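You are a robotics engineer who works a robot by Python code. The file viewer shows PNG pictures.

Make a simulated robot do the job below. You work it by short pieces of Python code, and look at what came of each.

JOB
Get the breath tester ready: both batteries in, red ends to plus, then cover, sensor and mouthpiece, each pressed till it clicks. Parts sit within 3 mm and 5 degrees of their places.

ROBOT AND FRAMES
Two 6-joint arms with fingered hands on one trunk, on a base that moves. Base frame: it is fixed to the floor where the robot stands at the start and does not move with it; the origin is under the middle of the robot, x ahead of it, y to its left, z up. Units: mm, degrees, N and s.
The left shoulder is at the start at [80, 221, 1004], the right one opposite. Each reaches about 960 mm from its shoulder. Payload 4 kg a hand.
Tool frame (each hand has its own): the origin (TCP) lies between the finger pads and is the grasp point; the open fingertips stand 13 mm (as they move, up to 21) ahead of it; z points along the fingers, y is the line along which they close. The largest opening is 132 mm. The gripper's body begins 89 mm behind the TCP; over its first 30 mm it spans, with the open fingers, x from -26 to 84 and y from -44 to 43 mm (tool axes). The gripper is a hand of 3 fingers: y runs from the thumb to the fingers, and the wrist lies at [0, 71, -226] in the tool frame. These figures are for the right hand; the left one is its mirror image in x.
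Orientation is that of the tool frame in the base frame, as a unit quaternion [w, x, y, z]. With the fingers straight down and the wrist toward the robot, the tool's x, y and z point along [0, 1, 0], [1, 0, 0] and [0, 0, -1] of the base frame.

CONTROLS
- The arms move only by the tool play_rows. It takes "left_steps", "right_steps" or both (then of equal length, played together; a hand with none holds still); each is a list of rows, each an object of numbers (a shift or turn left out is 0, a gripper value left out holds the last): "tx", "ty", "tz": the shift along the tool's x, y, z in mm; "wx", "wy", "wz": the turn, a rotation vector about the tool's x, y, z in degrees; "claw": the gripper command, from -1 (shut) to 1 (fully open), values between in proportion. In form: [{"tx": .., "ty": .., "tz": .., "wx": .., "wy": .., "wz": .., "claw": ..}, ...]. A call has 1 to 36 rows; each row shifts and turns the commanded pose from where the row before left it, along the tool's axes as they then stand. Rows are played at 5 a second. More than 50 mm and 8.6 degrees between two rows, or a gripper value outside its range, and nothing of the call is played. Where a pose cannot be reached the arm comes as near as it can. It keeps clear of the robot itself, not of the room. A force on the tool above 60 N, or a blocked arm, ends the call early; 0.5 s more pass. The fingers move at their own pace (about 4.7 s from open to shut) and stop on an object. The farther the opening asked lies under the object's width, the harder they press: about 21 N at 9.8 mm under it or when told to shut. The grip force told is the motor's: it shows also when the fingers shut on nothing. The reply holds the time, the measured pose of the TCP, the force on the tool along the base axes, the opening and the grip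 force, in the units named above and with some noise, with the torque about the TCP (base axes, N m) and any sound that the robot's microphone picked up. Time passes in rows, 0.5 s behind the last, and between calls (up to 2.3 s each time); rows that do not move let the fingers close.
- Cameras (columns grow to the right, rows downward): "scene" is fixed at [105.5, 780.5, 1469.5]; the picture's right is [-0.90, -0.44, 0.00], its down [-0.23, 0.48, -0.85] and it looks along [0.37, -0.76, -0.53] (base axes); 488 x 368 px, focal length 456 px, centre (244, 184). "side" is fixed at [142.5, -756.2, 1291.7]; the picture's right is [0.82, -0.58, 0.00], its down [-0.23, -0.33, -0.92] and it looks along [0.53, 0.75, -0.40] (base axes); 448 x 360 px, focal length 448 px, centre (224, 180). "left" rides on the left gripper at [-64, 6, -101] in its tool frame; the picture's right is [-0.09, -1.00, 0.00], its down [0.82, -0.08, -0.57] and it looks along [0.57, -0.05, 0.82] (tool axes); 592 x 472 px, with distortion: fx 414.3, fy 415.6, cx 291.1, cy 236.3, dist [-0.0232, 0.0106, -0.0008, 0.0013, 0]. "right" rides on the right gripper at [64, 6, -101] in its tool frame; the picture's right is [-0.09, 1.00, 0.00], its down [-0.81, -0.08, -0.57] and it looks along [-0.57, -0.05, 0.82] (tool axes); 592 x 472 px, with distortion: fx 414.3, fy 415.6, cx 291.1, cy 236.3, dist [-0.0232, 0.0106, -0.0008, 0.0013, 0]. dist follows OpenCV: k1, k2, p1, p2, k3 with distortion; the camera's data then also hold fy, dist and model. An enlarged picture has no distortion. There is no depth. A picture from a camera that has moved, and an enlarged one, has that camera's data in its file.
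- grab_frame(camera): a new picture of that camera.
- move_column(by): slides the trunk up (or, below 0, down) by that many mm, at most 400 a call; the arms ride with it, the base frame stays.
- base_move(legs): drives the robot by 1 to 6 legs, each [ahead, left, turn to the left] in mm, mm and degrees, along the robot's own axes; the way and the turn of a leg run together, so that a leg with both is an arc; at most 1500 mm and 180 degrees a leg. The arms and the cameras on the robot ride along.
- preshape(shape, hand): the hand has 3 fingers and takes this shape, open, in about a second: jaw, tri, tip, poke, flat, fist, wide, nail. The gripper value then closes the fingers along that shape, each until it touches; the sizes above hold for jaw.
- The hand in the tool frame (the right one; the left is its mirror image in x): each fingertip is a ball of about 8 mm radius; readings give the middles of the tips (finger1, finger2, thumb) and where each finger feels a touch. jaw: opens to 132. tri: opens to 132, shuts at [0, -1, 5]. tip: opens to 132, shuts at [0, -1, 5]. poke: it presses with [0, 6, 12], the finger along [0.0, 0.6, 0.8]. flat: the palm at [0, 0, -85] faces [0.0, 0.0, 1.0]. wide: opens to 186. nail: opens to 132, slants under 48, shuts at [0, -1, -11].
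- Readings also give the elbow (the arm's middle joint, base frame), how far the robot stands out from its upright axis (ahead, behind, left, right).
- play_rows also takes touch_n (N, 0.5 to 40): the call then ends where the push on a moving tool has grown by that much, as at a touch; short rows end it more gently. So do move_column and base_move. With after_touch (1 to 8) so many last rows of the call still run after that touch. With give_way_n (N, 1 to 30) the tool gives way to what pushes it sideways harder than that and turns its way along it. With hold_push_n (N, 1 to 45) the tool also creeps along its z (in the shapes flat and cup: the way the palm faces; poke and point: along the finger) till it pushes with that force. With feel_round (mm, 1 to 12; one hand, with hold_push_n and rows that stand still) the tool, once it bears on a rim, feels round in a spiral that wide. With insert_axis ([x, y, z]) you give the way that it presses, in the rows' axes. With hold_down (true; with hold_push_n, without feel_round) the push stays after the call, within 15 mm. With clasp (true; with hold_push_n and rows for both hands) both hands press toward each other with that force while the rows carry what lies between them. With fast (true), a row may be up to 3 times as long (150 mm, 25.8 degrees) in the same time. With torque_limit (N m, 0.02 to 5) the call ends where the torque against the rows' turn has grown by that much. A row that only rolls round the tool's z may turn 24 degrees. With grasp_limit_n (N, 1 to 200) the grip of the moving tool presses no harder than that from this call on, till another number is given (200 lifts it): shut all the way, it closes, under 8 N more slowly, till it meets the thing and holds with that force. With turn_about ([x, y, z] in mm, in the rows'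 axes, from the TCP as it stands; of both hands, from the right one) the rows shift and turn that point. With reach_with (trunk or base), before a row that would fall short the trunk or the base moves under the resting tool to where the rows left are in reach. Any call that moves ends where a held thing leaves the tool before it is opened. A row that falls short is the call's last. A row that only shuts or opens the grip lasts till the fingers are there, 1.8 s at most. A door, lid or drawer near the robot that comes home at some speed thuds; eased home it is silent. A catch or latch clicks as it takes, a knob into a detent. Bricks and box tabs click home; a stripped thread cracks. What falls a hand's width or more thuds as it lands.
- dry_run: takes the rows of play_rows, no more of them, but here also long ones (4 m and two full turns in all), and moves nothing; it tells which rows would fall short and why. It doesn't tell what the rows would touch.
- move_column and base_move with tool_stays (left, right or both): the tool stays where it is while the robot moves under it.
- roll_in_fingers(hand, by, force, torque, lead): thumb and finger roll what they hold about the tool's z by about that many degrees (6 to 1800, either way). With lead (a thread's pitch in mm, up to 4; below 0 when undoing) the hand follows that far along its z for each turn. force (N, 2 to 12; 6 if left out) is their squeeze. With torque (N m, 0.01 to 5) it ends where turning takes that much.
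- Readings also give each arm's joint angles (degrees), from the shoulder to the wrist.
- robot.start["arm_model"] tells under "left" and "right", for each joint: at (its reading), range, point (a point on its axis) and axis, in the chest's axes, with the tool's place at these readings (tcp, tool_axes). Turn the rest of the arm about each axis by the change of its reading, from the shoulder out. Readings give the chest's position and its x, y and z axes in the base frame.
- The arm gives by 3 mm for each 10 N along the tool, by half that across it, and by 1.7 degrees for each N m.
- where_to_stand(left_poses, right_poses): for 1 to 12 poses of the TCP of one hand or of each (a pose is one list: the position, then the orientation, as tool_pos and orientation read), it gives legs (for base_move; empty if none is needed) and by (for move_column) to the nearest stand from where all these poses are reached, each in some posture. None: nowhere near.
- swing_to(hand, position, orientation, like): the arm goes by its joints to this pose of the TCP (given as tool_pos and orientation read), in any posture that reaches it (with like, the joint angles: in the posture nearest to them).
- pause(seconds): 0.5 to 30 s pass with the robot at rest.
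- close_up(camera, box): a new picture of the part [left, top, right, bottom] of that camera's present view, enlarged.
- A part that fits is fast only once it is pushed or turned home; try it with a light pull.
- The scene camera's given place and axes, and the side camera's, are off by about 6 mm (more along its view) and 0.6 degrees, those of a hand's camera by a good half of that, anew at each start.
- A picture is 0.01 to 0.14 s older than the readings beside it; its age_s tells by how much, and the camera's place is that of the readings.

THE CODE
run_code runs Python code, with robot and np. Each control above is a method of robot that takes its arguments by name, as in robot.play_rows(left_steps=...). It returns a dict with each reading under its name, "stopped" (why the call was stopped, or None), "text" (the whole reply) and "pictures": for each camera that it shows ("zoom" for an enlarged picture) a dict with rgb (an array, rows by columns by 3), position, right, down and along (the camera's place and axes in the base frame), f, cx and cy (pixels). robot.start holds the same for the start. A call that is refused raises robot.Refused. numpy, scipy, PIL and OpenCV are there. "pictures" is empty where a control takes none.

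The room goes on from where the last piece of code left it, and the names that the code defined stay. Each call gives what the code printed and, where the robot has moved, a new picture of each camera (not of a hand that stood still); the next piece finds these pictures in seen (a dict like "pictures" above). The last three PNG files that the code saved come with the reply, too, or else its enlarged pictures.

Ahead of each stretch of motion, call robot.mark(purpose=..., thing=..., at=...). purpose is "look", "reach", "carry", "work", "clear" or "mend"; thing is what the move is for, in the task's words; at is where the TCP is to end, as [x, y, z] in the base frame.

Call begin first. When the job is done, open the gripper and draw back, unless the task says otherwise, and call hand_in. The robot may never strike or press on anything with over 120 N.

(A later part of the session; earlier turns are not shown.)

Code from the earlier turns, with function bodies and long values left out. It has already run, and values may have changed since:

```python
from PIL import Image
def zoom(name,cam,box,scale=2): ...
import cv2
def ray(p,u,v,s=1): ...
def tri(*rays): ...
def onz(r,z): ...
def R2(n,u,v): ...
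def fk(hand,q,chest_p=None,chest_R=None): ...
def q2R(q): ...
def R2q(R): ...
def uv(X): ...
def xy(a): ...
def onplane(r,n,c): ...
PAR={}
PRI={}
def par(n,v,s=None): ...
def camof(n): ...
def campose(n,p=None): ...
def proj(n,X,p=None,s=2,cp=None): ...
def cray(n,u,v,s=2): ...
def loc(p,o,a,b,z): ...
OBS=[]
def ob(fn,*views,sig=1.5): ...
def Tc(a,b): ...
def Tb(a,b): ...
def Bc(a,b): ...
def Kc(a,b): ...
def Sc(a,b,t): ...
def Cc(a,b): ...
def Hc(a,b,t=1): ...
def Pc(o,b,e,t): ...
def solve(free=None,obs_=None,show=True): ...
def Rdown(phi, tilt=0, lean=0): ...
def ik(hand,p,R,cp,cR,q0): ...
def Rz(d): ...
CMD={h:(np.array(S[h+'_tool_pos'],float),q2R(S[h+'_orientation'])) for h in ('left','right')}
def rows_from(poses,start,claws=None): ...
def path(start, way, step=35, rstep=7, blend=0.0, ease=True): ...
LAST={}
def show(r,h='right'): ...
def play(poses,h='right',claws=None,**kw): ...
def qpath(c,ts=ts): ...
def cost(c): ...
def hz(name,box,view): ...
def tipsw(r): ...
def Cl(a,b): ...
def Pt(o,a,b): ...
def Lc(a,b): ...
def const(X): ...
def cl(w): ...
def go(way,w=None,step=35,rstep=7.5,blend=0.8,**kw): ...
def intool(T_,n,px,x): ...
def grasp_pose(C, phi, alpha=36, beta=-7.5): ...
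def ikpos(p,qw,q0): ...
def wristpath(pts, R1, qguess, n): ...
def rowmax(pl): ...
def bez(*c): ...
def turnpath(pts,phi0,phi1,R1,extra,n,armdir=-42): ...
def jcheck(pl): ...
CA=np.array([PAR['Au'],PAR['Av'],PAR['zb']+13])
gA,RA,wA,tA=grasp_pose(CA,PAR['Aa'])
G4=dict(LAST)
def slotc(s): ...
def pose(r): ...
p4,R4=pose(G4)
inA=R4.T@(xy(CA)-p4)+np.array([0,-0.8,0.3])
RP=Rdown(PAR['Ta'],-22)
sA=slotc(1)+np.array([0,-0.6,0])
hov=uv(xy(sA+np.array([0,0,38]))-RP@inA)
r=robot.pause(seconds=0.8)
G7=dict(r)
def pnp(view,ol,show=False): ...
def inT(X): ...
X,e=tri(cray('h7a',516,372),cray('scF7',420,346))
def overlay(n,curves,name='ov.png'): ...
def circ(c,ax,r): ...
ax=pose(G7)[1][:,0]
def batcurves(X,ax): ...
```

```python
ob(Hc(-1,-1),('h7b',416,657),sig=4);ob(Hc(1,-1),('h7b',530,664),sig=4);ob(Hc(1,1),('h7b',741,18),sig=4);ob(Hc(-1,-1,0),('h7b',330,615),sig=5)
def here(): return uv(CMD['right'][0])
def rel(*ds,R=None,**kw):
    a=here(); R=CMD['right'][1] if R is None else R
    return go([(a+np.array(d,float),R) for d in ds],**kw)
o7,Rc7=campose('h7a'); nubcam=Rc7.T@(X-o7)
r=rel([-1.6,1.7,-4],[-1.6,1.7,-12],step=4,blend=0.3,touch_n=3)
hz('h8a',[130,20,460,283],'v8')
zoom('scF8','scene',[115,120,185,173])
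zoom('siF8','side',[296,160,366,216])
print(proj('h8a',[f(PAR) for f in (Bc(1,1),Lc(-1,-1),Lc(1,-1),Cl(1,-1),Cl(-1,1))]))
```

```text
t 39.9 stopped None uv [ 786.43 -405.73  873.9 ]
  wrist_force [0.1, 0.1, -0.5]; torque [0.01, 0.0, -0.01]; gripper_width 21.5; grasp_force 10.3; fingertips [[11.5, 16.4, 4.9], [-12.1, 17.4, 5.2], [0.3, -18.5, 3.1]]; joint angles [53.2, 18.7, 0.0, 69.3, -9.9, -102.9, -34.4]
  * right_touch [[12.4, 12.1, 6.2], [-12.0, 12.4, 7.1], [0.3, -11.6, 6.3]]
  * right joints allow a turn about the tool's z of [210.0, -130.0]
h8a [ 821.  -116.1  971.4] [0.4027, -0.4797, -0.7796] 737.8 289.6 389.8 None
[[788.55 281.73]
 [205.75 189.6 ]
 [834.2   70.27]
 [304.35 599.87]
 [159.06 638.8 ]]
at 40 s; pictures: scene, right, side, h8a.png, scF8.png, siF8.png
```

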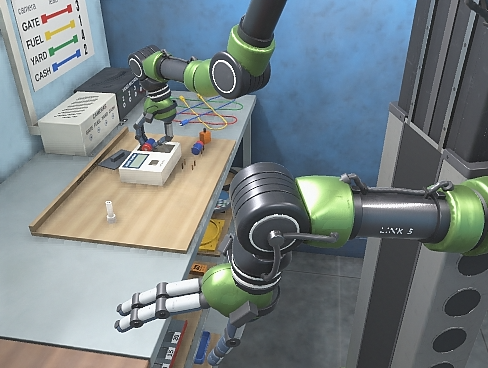

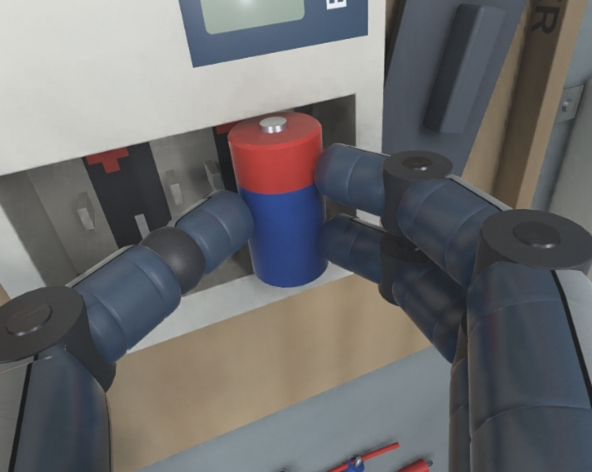

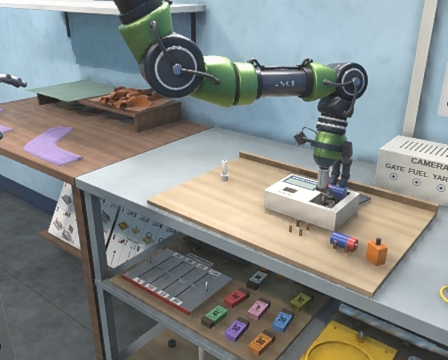

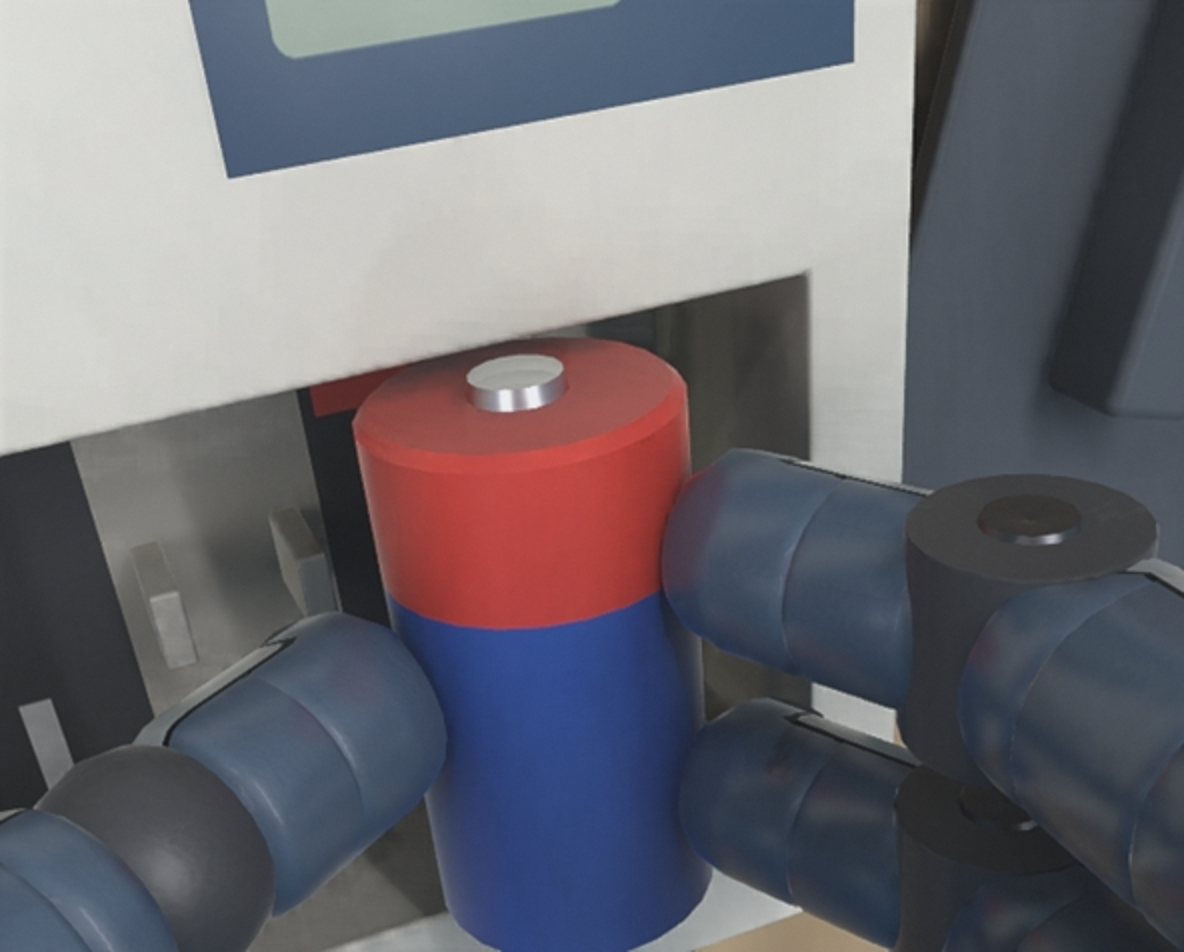

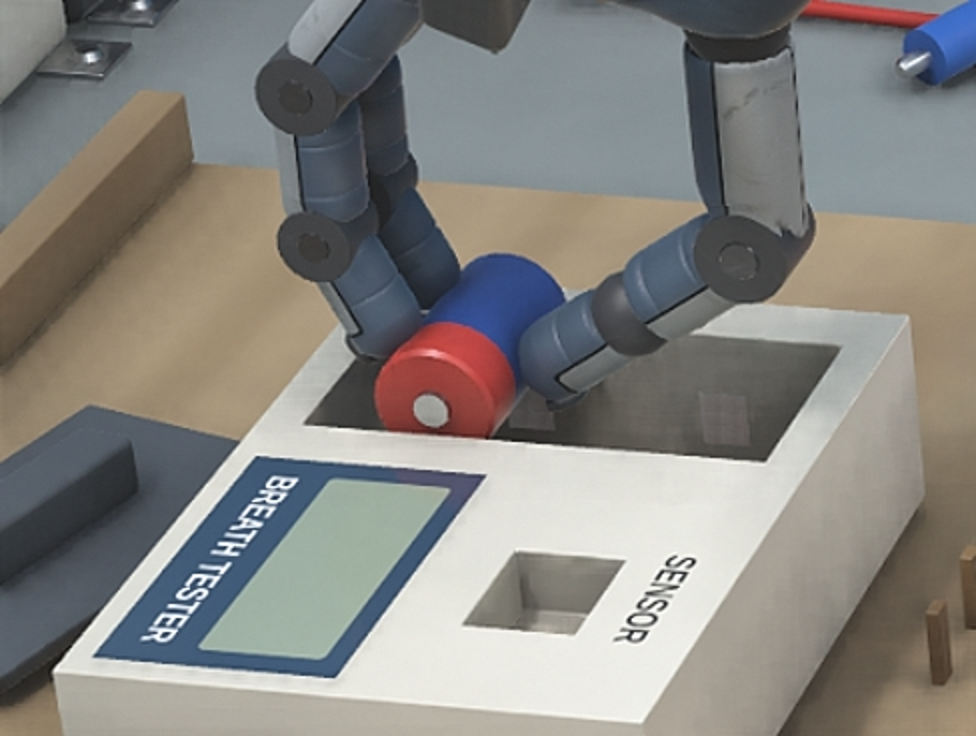

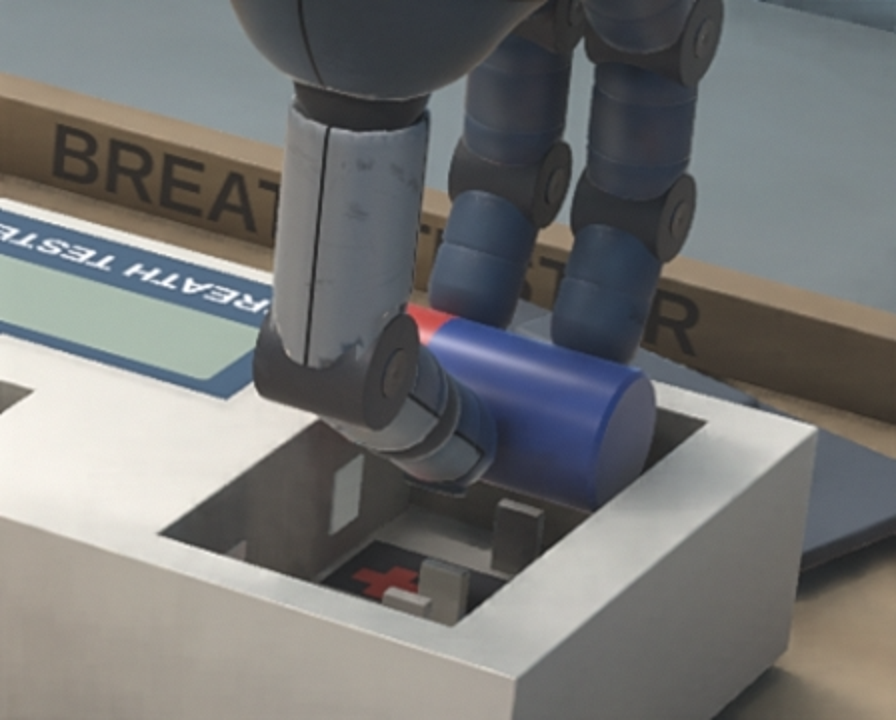

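```python
pnp('v8',[(Bc(1,1),'h8a',810,269),(Lc(-1,-1),'h8a',228,179),(Lc(1,-1),'h8a',854,62),(Cl(-1,1),'h8a',173,630)])
X,e=tri(cray('h8a',515,372),cray('scF8',430,410)); print('nub',inT(X),e)
o8,Rc8=campose('h8a'); print(inT(o8+Rc8@nubcam))
print('blue end',inT(onz(cray('siF8',626,443),X[2])))
print(here(), uv(LAST['right_tool_pos']), LAST['right_orientation'], R2q(CMD['right'][1]))
```

```text
rms 1.2254379918955678
v8_t0=-1.57±0.38; v8_t1=0.51±0.38; v8_t2=0.14±0.27; v8_r0=-0.09±0.17; v8_r1=0.02±0.16; v8_r2=-0.05±0.13
nub [21.64 26.17  5.56] [0.2, 0.2]
[21.72 26.02  5.25]
blue end [ 21.13 -24.04   5.56]
[ 785.1  -406.46  875.42] [ 786.43 -405.73  873.9 ] [0.114, 0.593, 0.782, 0.153] [0.11518785953963666, 0.5925901653856619, 0.782578317596129, 0.15211781529881116]
at 40 s; pictures: none, as the robot has not moved
```

```python
r=rel([0.1,-0.5,-2.5],[0.1,-0.5,-12.5],step=3,blend=0.3,touch_n=2.5)
hz('h9a',[130,20,460,283],'v9')
zoom('scF9','scene',[115,120,185,173])
zoom('siF9','side',[296,160,366,216])
print(proj('h9a',[f(PAR) for f in (Bc(1,1),Lc(-1,-1),Lc(1,-1),Cl(1,-1),Cl(-1,1))]))
```

```text
t 41.7 stopped None uv [ 785.43 -406.69  861.  ]
  wrist_force [-0.8, 0.8, -0.1]; torque [-0.01, 0.01, 0.0]; gripper_width 20.6; grasp_force 10.5; fingertips [[11.5, 16.4, 4.9], [-11.1, 17.4, 4.8], [-0.3, -18.2, 3.6]]; joint angles [53.3, 19.0, 0.0, 66.7, -9.8, -100.6, -34.1]
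  * right_touch [[11.9, 10.2, 6.2], [-10.2, 10.2, 7.0], [0.3, -11.8, 6.6]]
  * right joints allow a turn about the tool's z of [210.0, -130.0]
h9a [ 820.1 -117.9  959.2] [0.4024, -0.4803, -0.7794] 737.8 289.6 389.8 None
[[882.1  294.99]
 [257.46 195.59]
 [939.68  64.47]
 [347.54 634.6 ]
 [192.22 677.43]]
at 42 s; pictures: scene, right, side, h9a.png, scF9.png, siF9.png
```

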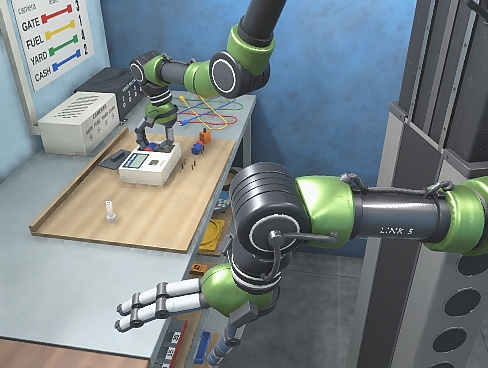

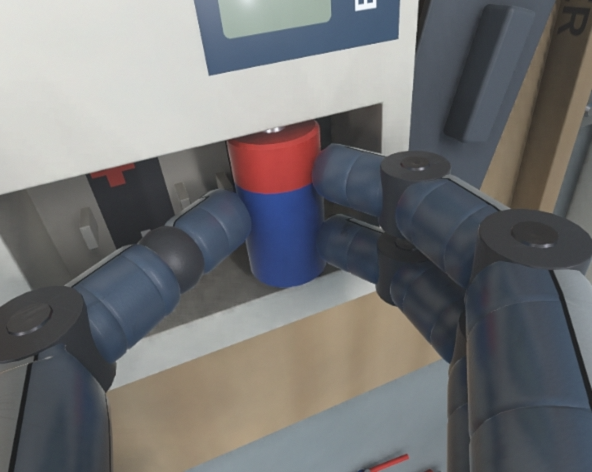

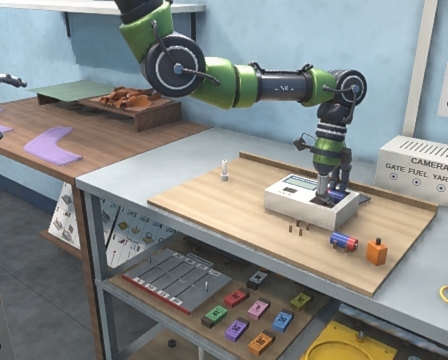

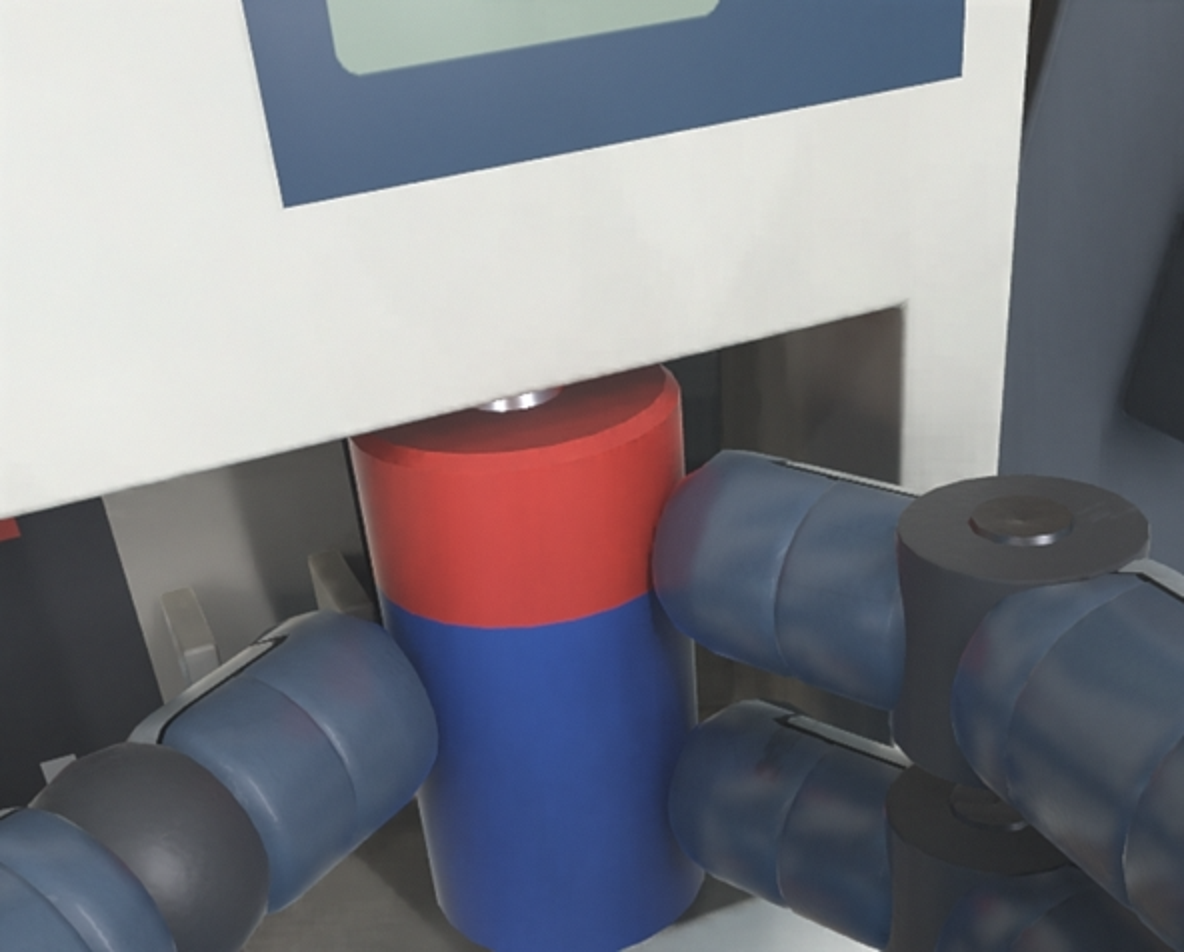

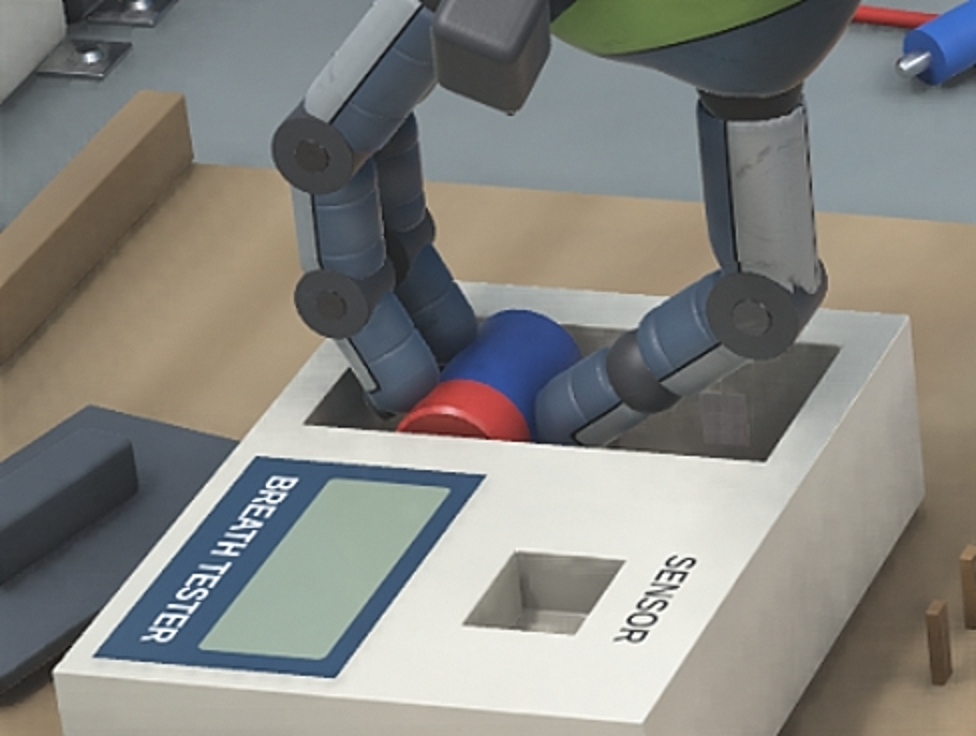

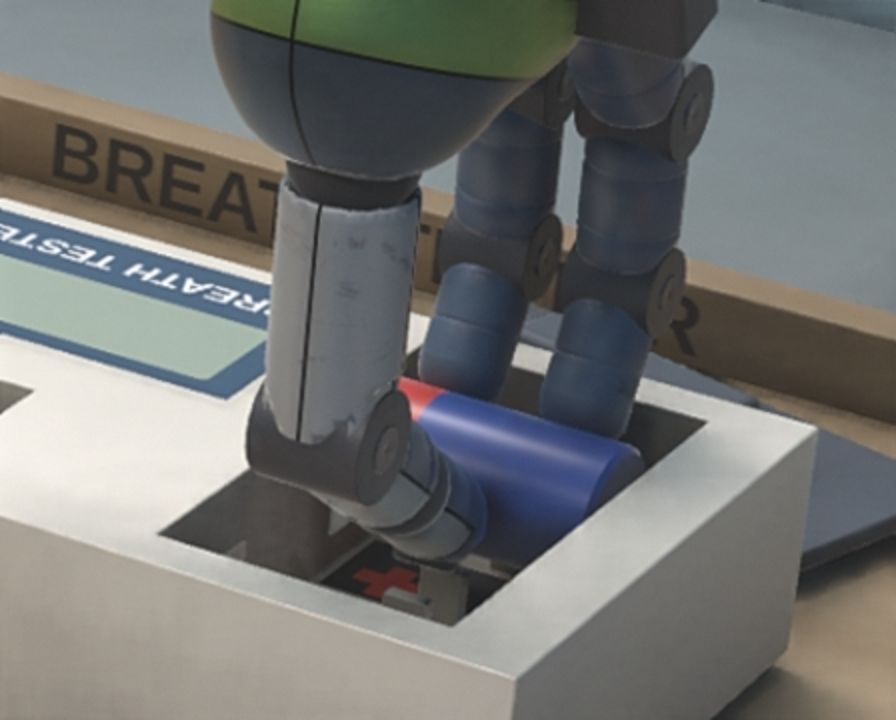

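```python
pnp('v9',[(Bc(1,1),'h9a',907,299),(Lc(-1,-1),'h9a',283,208),(Lc(1,-1),'h9a',963,76)])
o9,Rc9=campose('h9a'); print(inT(o9+Rc9@nubcam))
a=here(); R=CMD['right'][1]
pl=[(xy(a+np.array([1.0,0,-0.3])),R)]*3
r=play(pl,claws=[None,None,cl(28)])
hz('h10a',[130,20,460,283],'v10')
zoom('scF10','scene',[115,120,185,173])
zoom('siF10','side',[296,160,366,216])
```

```text
rms 1.5943084302185355
v9_t0=-1.41±0.42; v9_t1=-0.75±0.35; v9_t2=0.07±0.36; v9_r0=-0.01±0.18; v9_r1=-0.17±0.21; v9_r2=0.06±0.15
outlier h9a [907. 299.] [-2.25  4.58]
[20.53 25.73 -7.63]
t 43.1 stopped None uv [ 786.16 -407.74  862.1 ]
  wrist_force [-0.1, -0.9, 0.1]; torque [0.02, 0.01, 0.01]; gripper_width 28.6; grasp_force 0.1; fingertips [[11.9, 20.7, 4.4], [-12.6, 21.4, 4.6], [0.2, -22.2, 4.0]]; joint angles [53.3, 19.2, 0.0, 66.6, -9.8, -100.7, -34.1]
  * left_mean force [0.09, -0.1, 0.27]
  * right_mean force [0.3, -0.09, -0.52]
  * right joints allow a turn about the tool's z of [210.0, -130.0]
h10a [ 820.6 -117.2  959. ] [0.403, -0.4796, -0.7795] 737.8 289.6 389.8 None
at 43 s; pictures: scene, right, side, h10a.png, scF10.png, siF10.png
```

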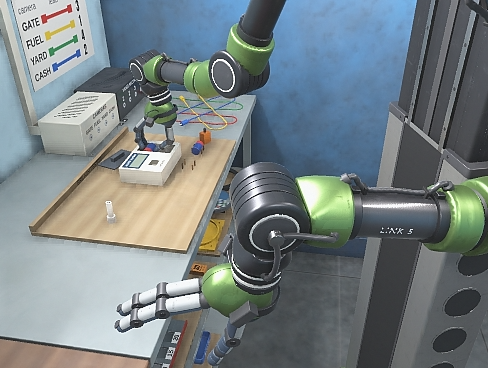

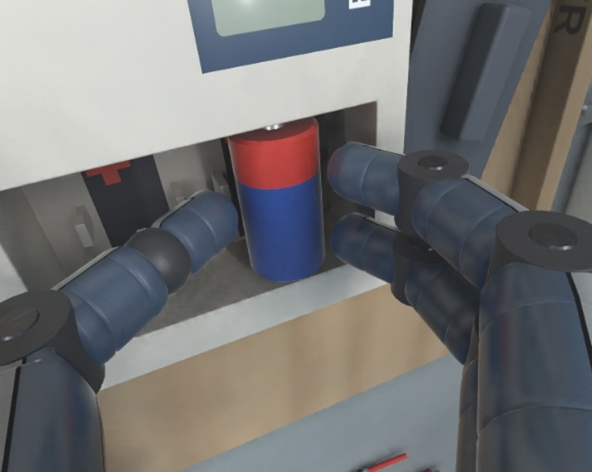

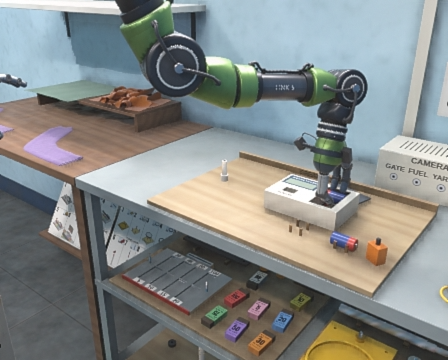

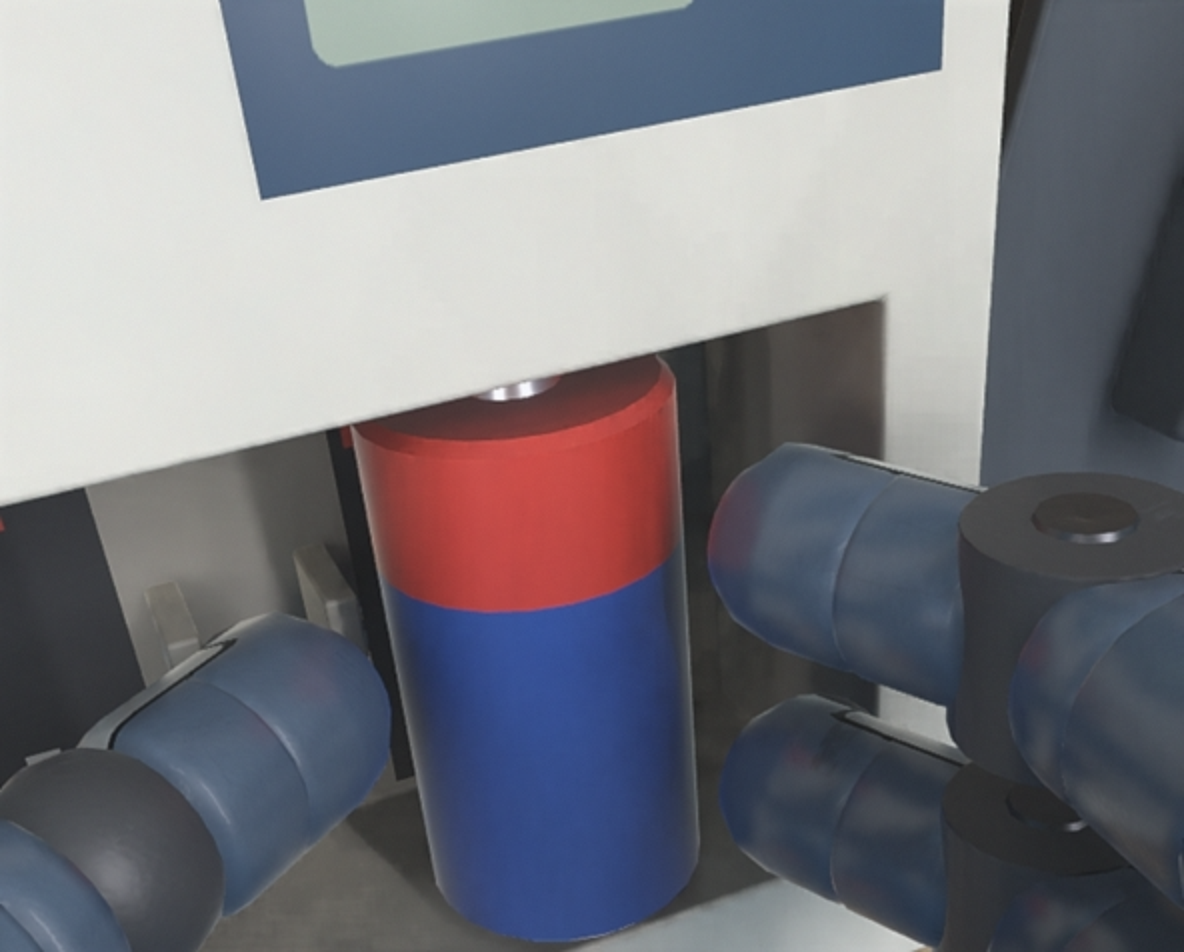

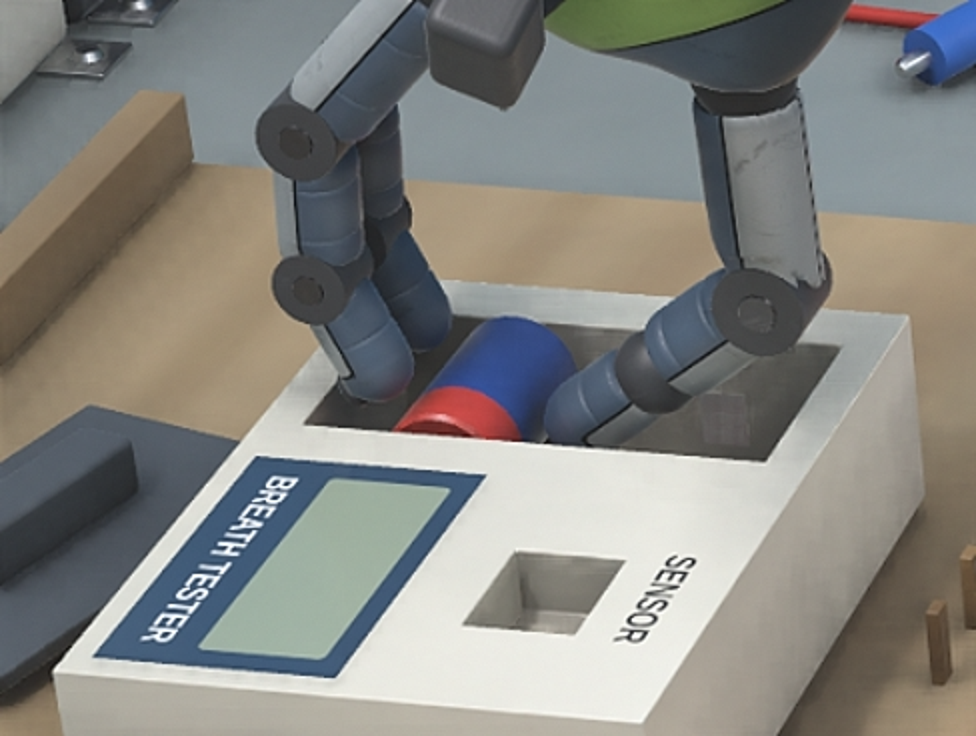

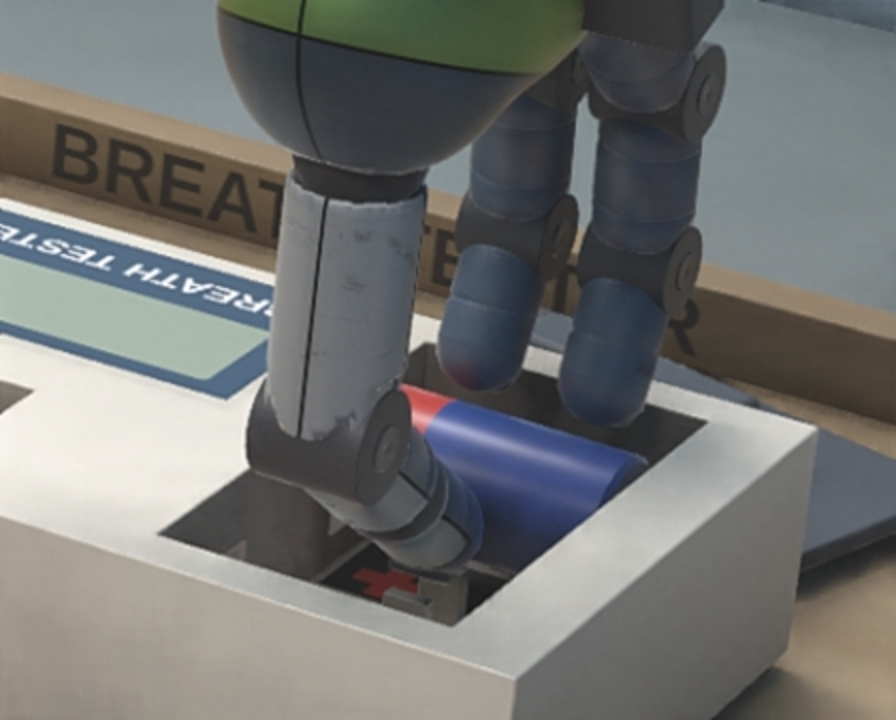

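```python
robot.mark(purpose='work',thing='first battery',at=list(map(float,xy([785.5,-408,863]))))
RQ=Rdown(PAR['Ta'],-13)
a=here(); print(a)
tgt=np.array([785.3,-407.6,877.5])
pl=path(CMD['right'],[(xy(tgt),RQ)],step=3.5,rstep=3); pl+= [pl[-1]]
r=play(pl,claws=[None,None]+[-1]*(len(pl)-2),grasp_limit_n=200)
zoom('scF11','scene',[115,120,185,173])
```

```text
[ 786.2  -406.96  862.62]
t 45.1 stopped None uv [ 786.82 -407.62  877.2 ]
  wrist_force [-0.7, 0.6, 0.6]; torque [0.0, -0.01, 0.0]; gripper_width 0.3; grasp_force 19.5; fingertips [[12.3, 5.0, 5.3], [-12.1, 6.3, 4.9], [0.3, -4.5, 3.0]]; joint angles [51.0, 24.8, 0.0, 60.6, -14.4, -108.3, -33.0]
  * right joints allow a turn about the tool's z of [210.0, -140.0]
at 45 s; pictures: scene, right, side, scF11.png
```

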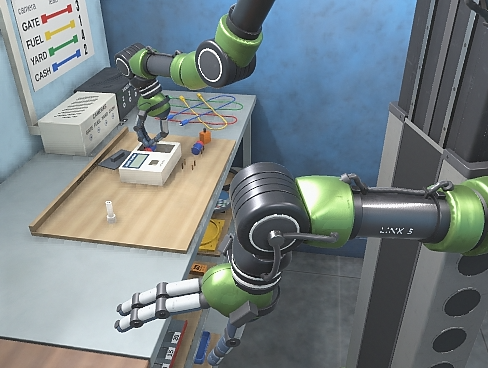

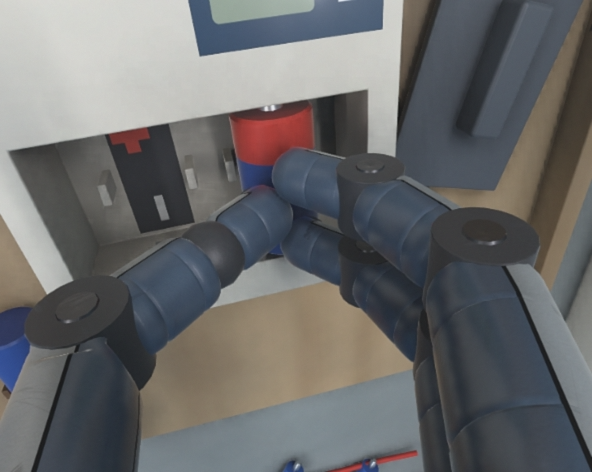

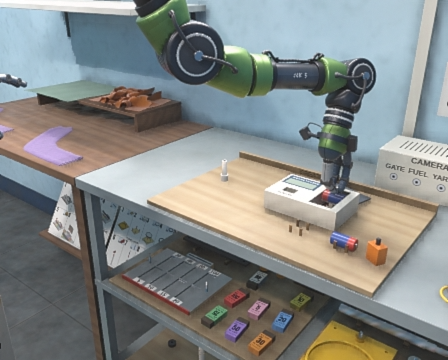

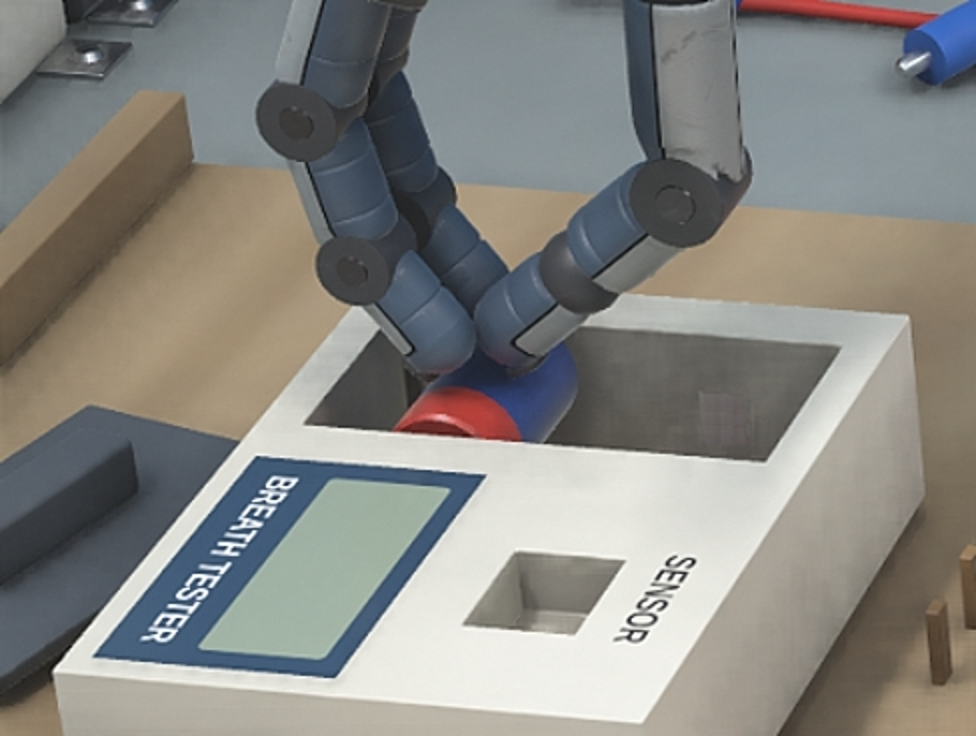

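```python
hz('h11b',[340,0,592,201],'v11')
r=rel([-0.3,0,-20],step=1.6,touch_n=20)
print([l for l in r['text'].split('\n') if not l.startswith('left')])
zoom('scF12','scene',[115,120,185,173])
zoom('siF12','side',[296,160,366,216])
```

```text
h11b [ 837.5 -112.3  977.1] [0.282, -0.516, -0.8089] 964.1 -113.8 555.3 None
t 48.6 stopped None uv [ 788.3  -408.26  862.7 ]
  wrist_force [0.8, 1.3, 12.0]; torque [0.02, -0.04, 0.02]; gripper_width 0.3; grasp_force 21.2; fingertips [[12.8, 1.9, 2.3], [-11.8, 2.6, 3.8], [-0.2, -1.1, 0.7]]; joint angles [51.1, 25.4, 0.0, 57.0, -14.1, -105.1, -32.2]
  * right joints allow a turn about the tool's z of [210.0, -140.0]
  * heard snap
['time: 48.6', 'right_tool_pos: [871.2, -170.6, 862.7]', 'right_orientation: [0.071, 0.6, 0.792, 0.091]', 'right_wrist_force: [0.8, 1.3, 12.0]', 'right_torque: [0.02, -0.04, 0.02]', 'right_gripper_width: 0.3', 'right_grasp_force: 21.2', 'right_shape: tip', 'right_fingertips: [[12.8, 1.9, 2.3], [-11.8, 2.6, 3.8], [-0.2, -1.1, 0.7]]', 'right_joint angles: [51.1, 25.4, 0.0, 57.0, -14.1, -105.1, -32.2]', 'right_elbow: [563.6, -72.7, 1183.0]', "right joints allow a turn about the tool's z of: [210.0, -140.0]", 'trunk travel left (down, up): [-757.0, 83.0]', 'robot x, y, heading: [183.1, 109.9, 35.5]', 'stands out: [479.0, 290.0, 293.0, 692.0]', 'chest position: [184.3, 111.7, 1504.2]', 'chest axes: [[0.815, 0.5794, -0.0006], [-0.5794, 0.815, -0.0001], [0.0004, 0.0004, 1.0]]', 'heard: snap']
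at 49 s; pictures: scene, right, side, h11b.png, scF12.png, siF12.png
```

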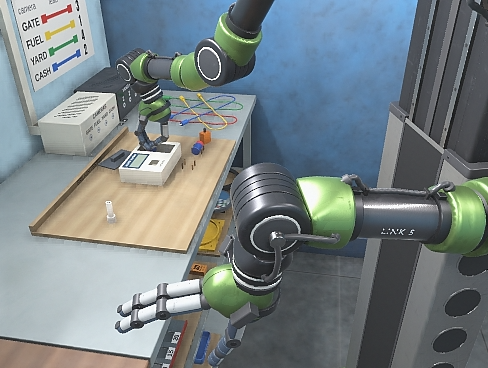

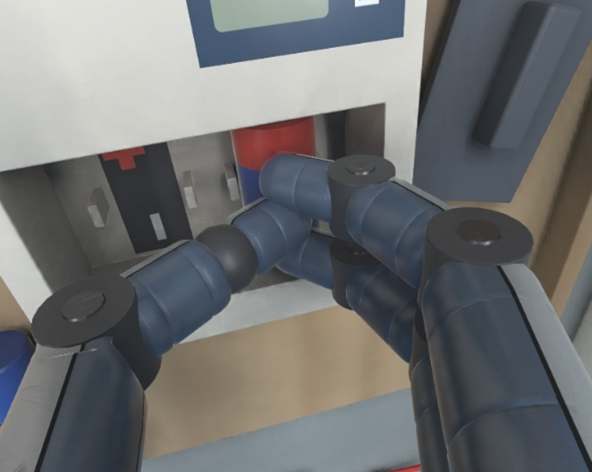

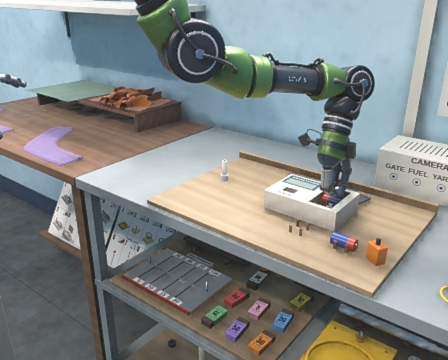

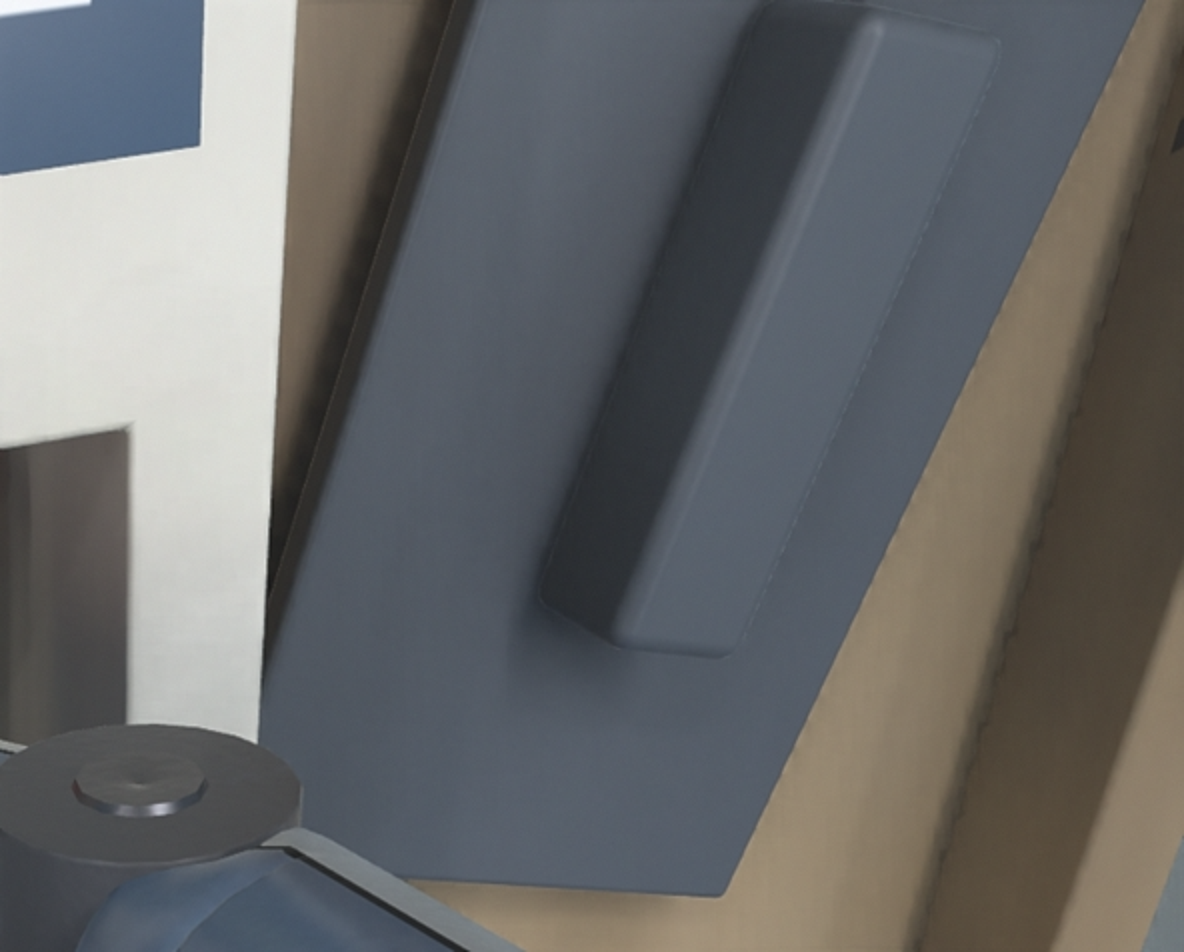

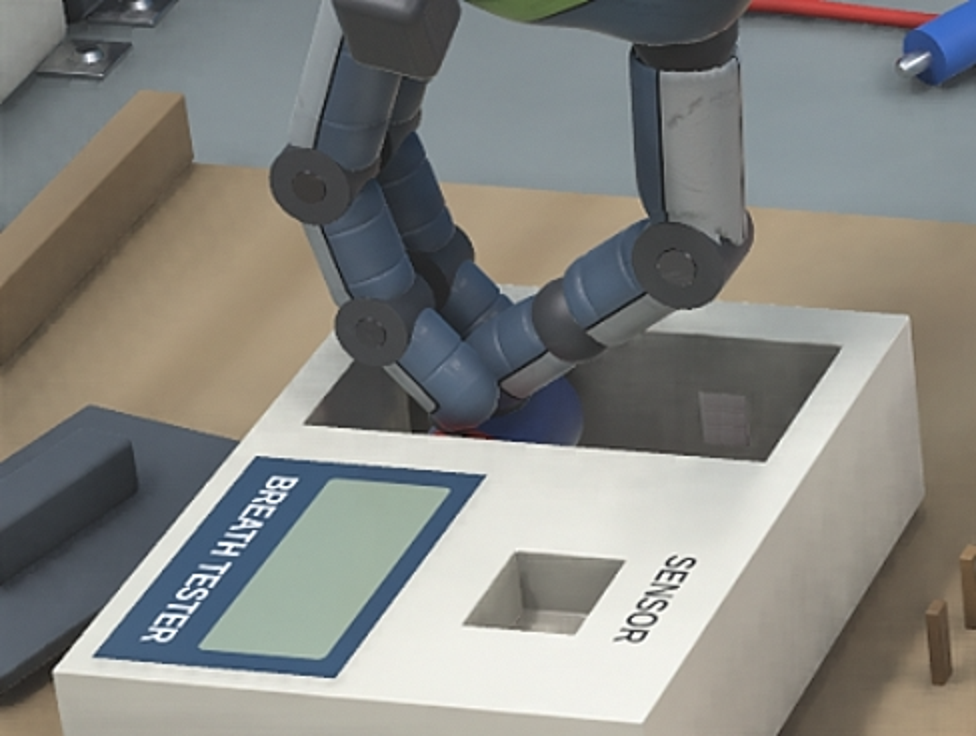

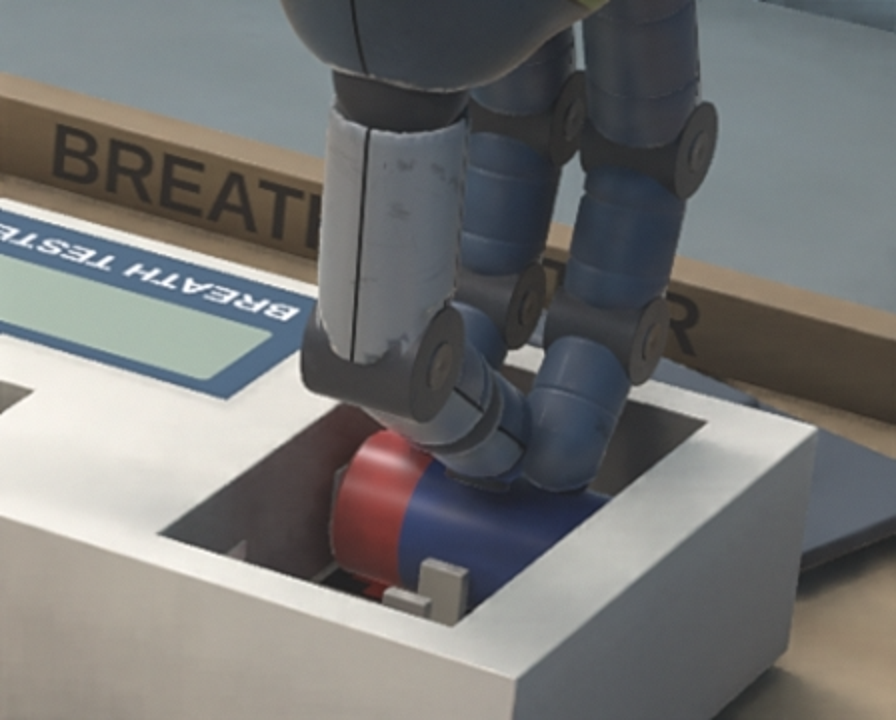

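```python
axT=xy([-np.sin(np.radians(PAR['Ta'])),np.cos(np.radians(PAR['Ta'])),0])
def batcurves(X,ax): return [circ(X,ax,3.6),circ(X-1.5*ax,ax,12),circ(X-2.5*ax,ax,13),circ(X-49.2*ax,ax,13),circ(X-50.2*ax,ax,12)]
overlay('siF12',batcurves(xy(slotc(1))+25.8*axT,axT),'ov1.png')
CD=np.array([PAR['Du'],PAR['Dv'],PAR['zb']+13])
gD,RD,wD,tD=grasp_pose(CD,PAR['Da']); print(gD)
robot.mark(purpose='reach',thing='second battery',at=list(map(float,xy(gD))))
hovD=gD+np.array([-8,0,28])
pl=path(CMD['right'],[(xy([783,-409,890]),Rdown(PAR['Ta'],-17)),(xy([672,-483,893]),RD),(xy(hovD),RD)],step=20,blend=0.9)
jcheck(pl)
r=play(pl,claws=[None,None]+[cl(31)]*(len(pl)-2))
hz('h13a',[170,70,420,270],'v13')
print([proj('h13a',Pt('D',a,b)(PAR))[0] for a in (1,-1) for b in (-1,1)], hovD)
zoom('siF13','side',[296,160,366,216])
```

```text
[ 663.32 -489.17  834.95]
joints min [  51.   12.    0.   59.  -14. -108.  -52.] max [ 71.  24.   0.  80. -13. -99. -33.] err 0.0 rows 12 [18.5  2.2]
t 51.5 stopped None uv [ 655.51 -490.39  861.7 ]
  wrist_force [0.3, -0.7, 0.3]; torque [0.0, -0.01, 0.02]; gripper_width 31.2; grasp_force 0.0; fingertips [[11.7, 23.8, 5.9], [-12.3, 23.6, 4.7], [-0.1, -24.1, 3.8]]; joint angles [71.5, 11.9, 0.0, 76.6, -13.4, -99.2, -52.2]
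  * right joints allow a turn about the tool's z of [230.0, -110.0]
h13a [ 717.9 -232.2  957.4] [0.4088, -0.48, -0.7762] 976.9 287.2 394.7 None
[array([695.04, 565.45]), array([675.21, 276.09]), array([342.17, 669.27]), array([285.49, 373.03])] [ 655.32 -489.17  862.95]
at 52 s; pictures: scene, right, side, ov1.png, h13a.png, siF13.png
```

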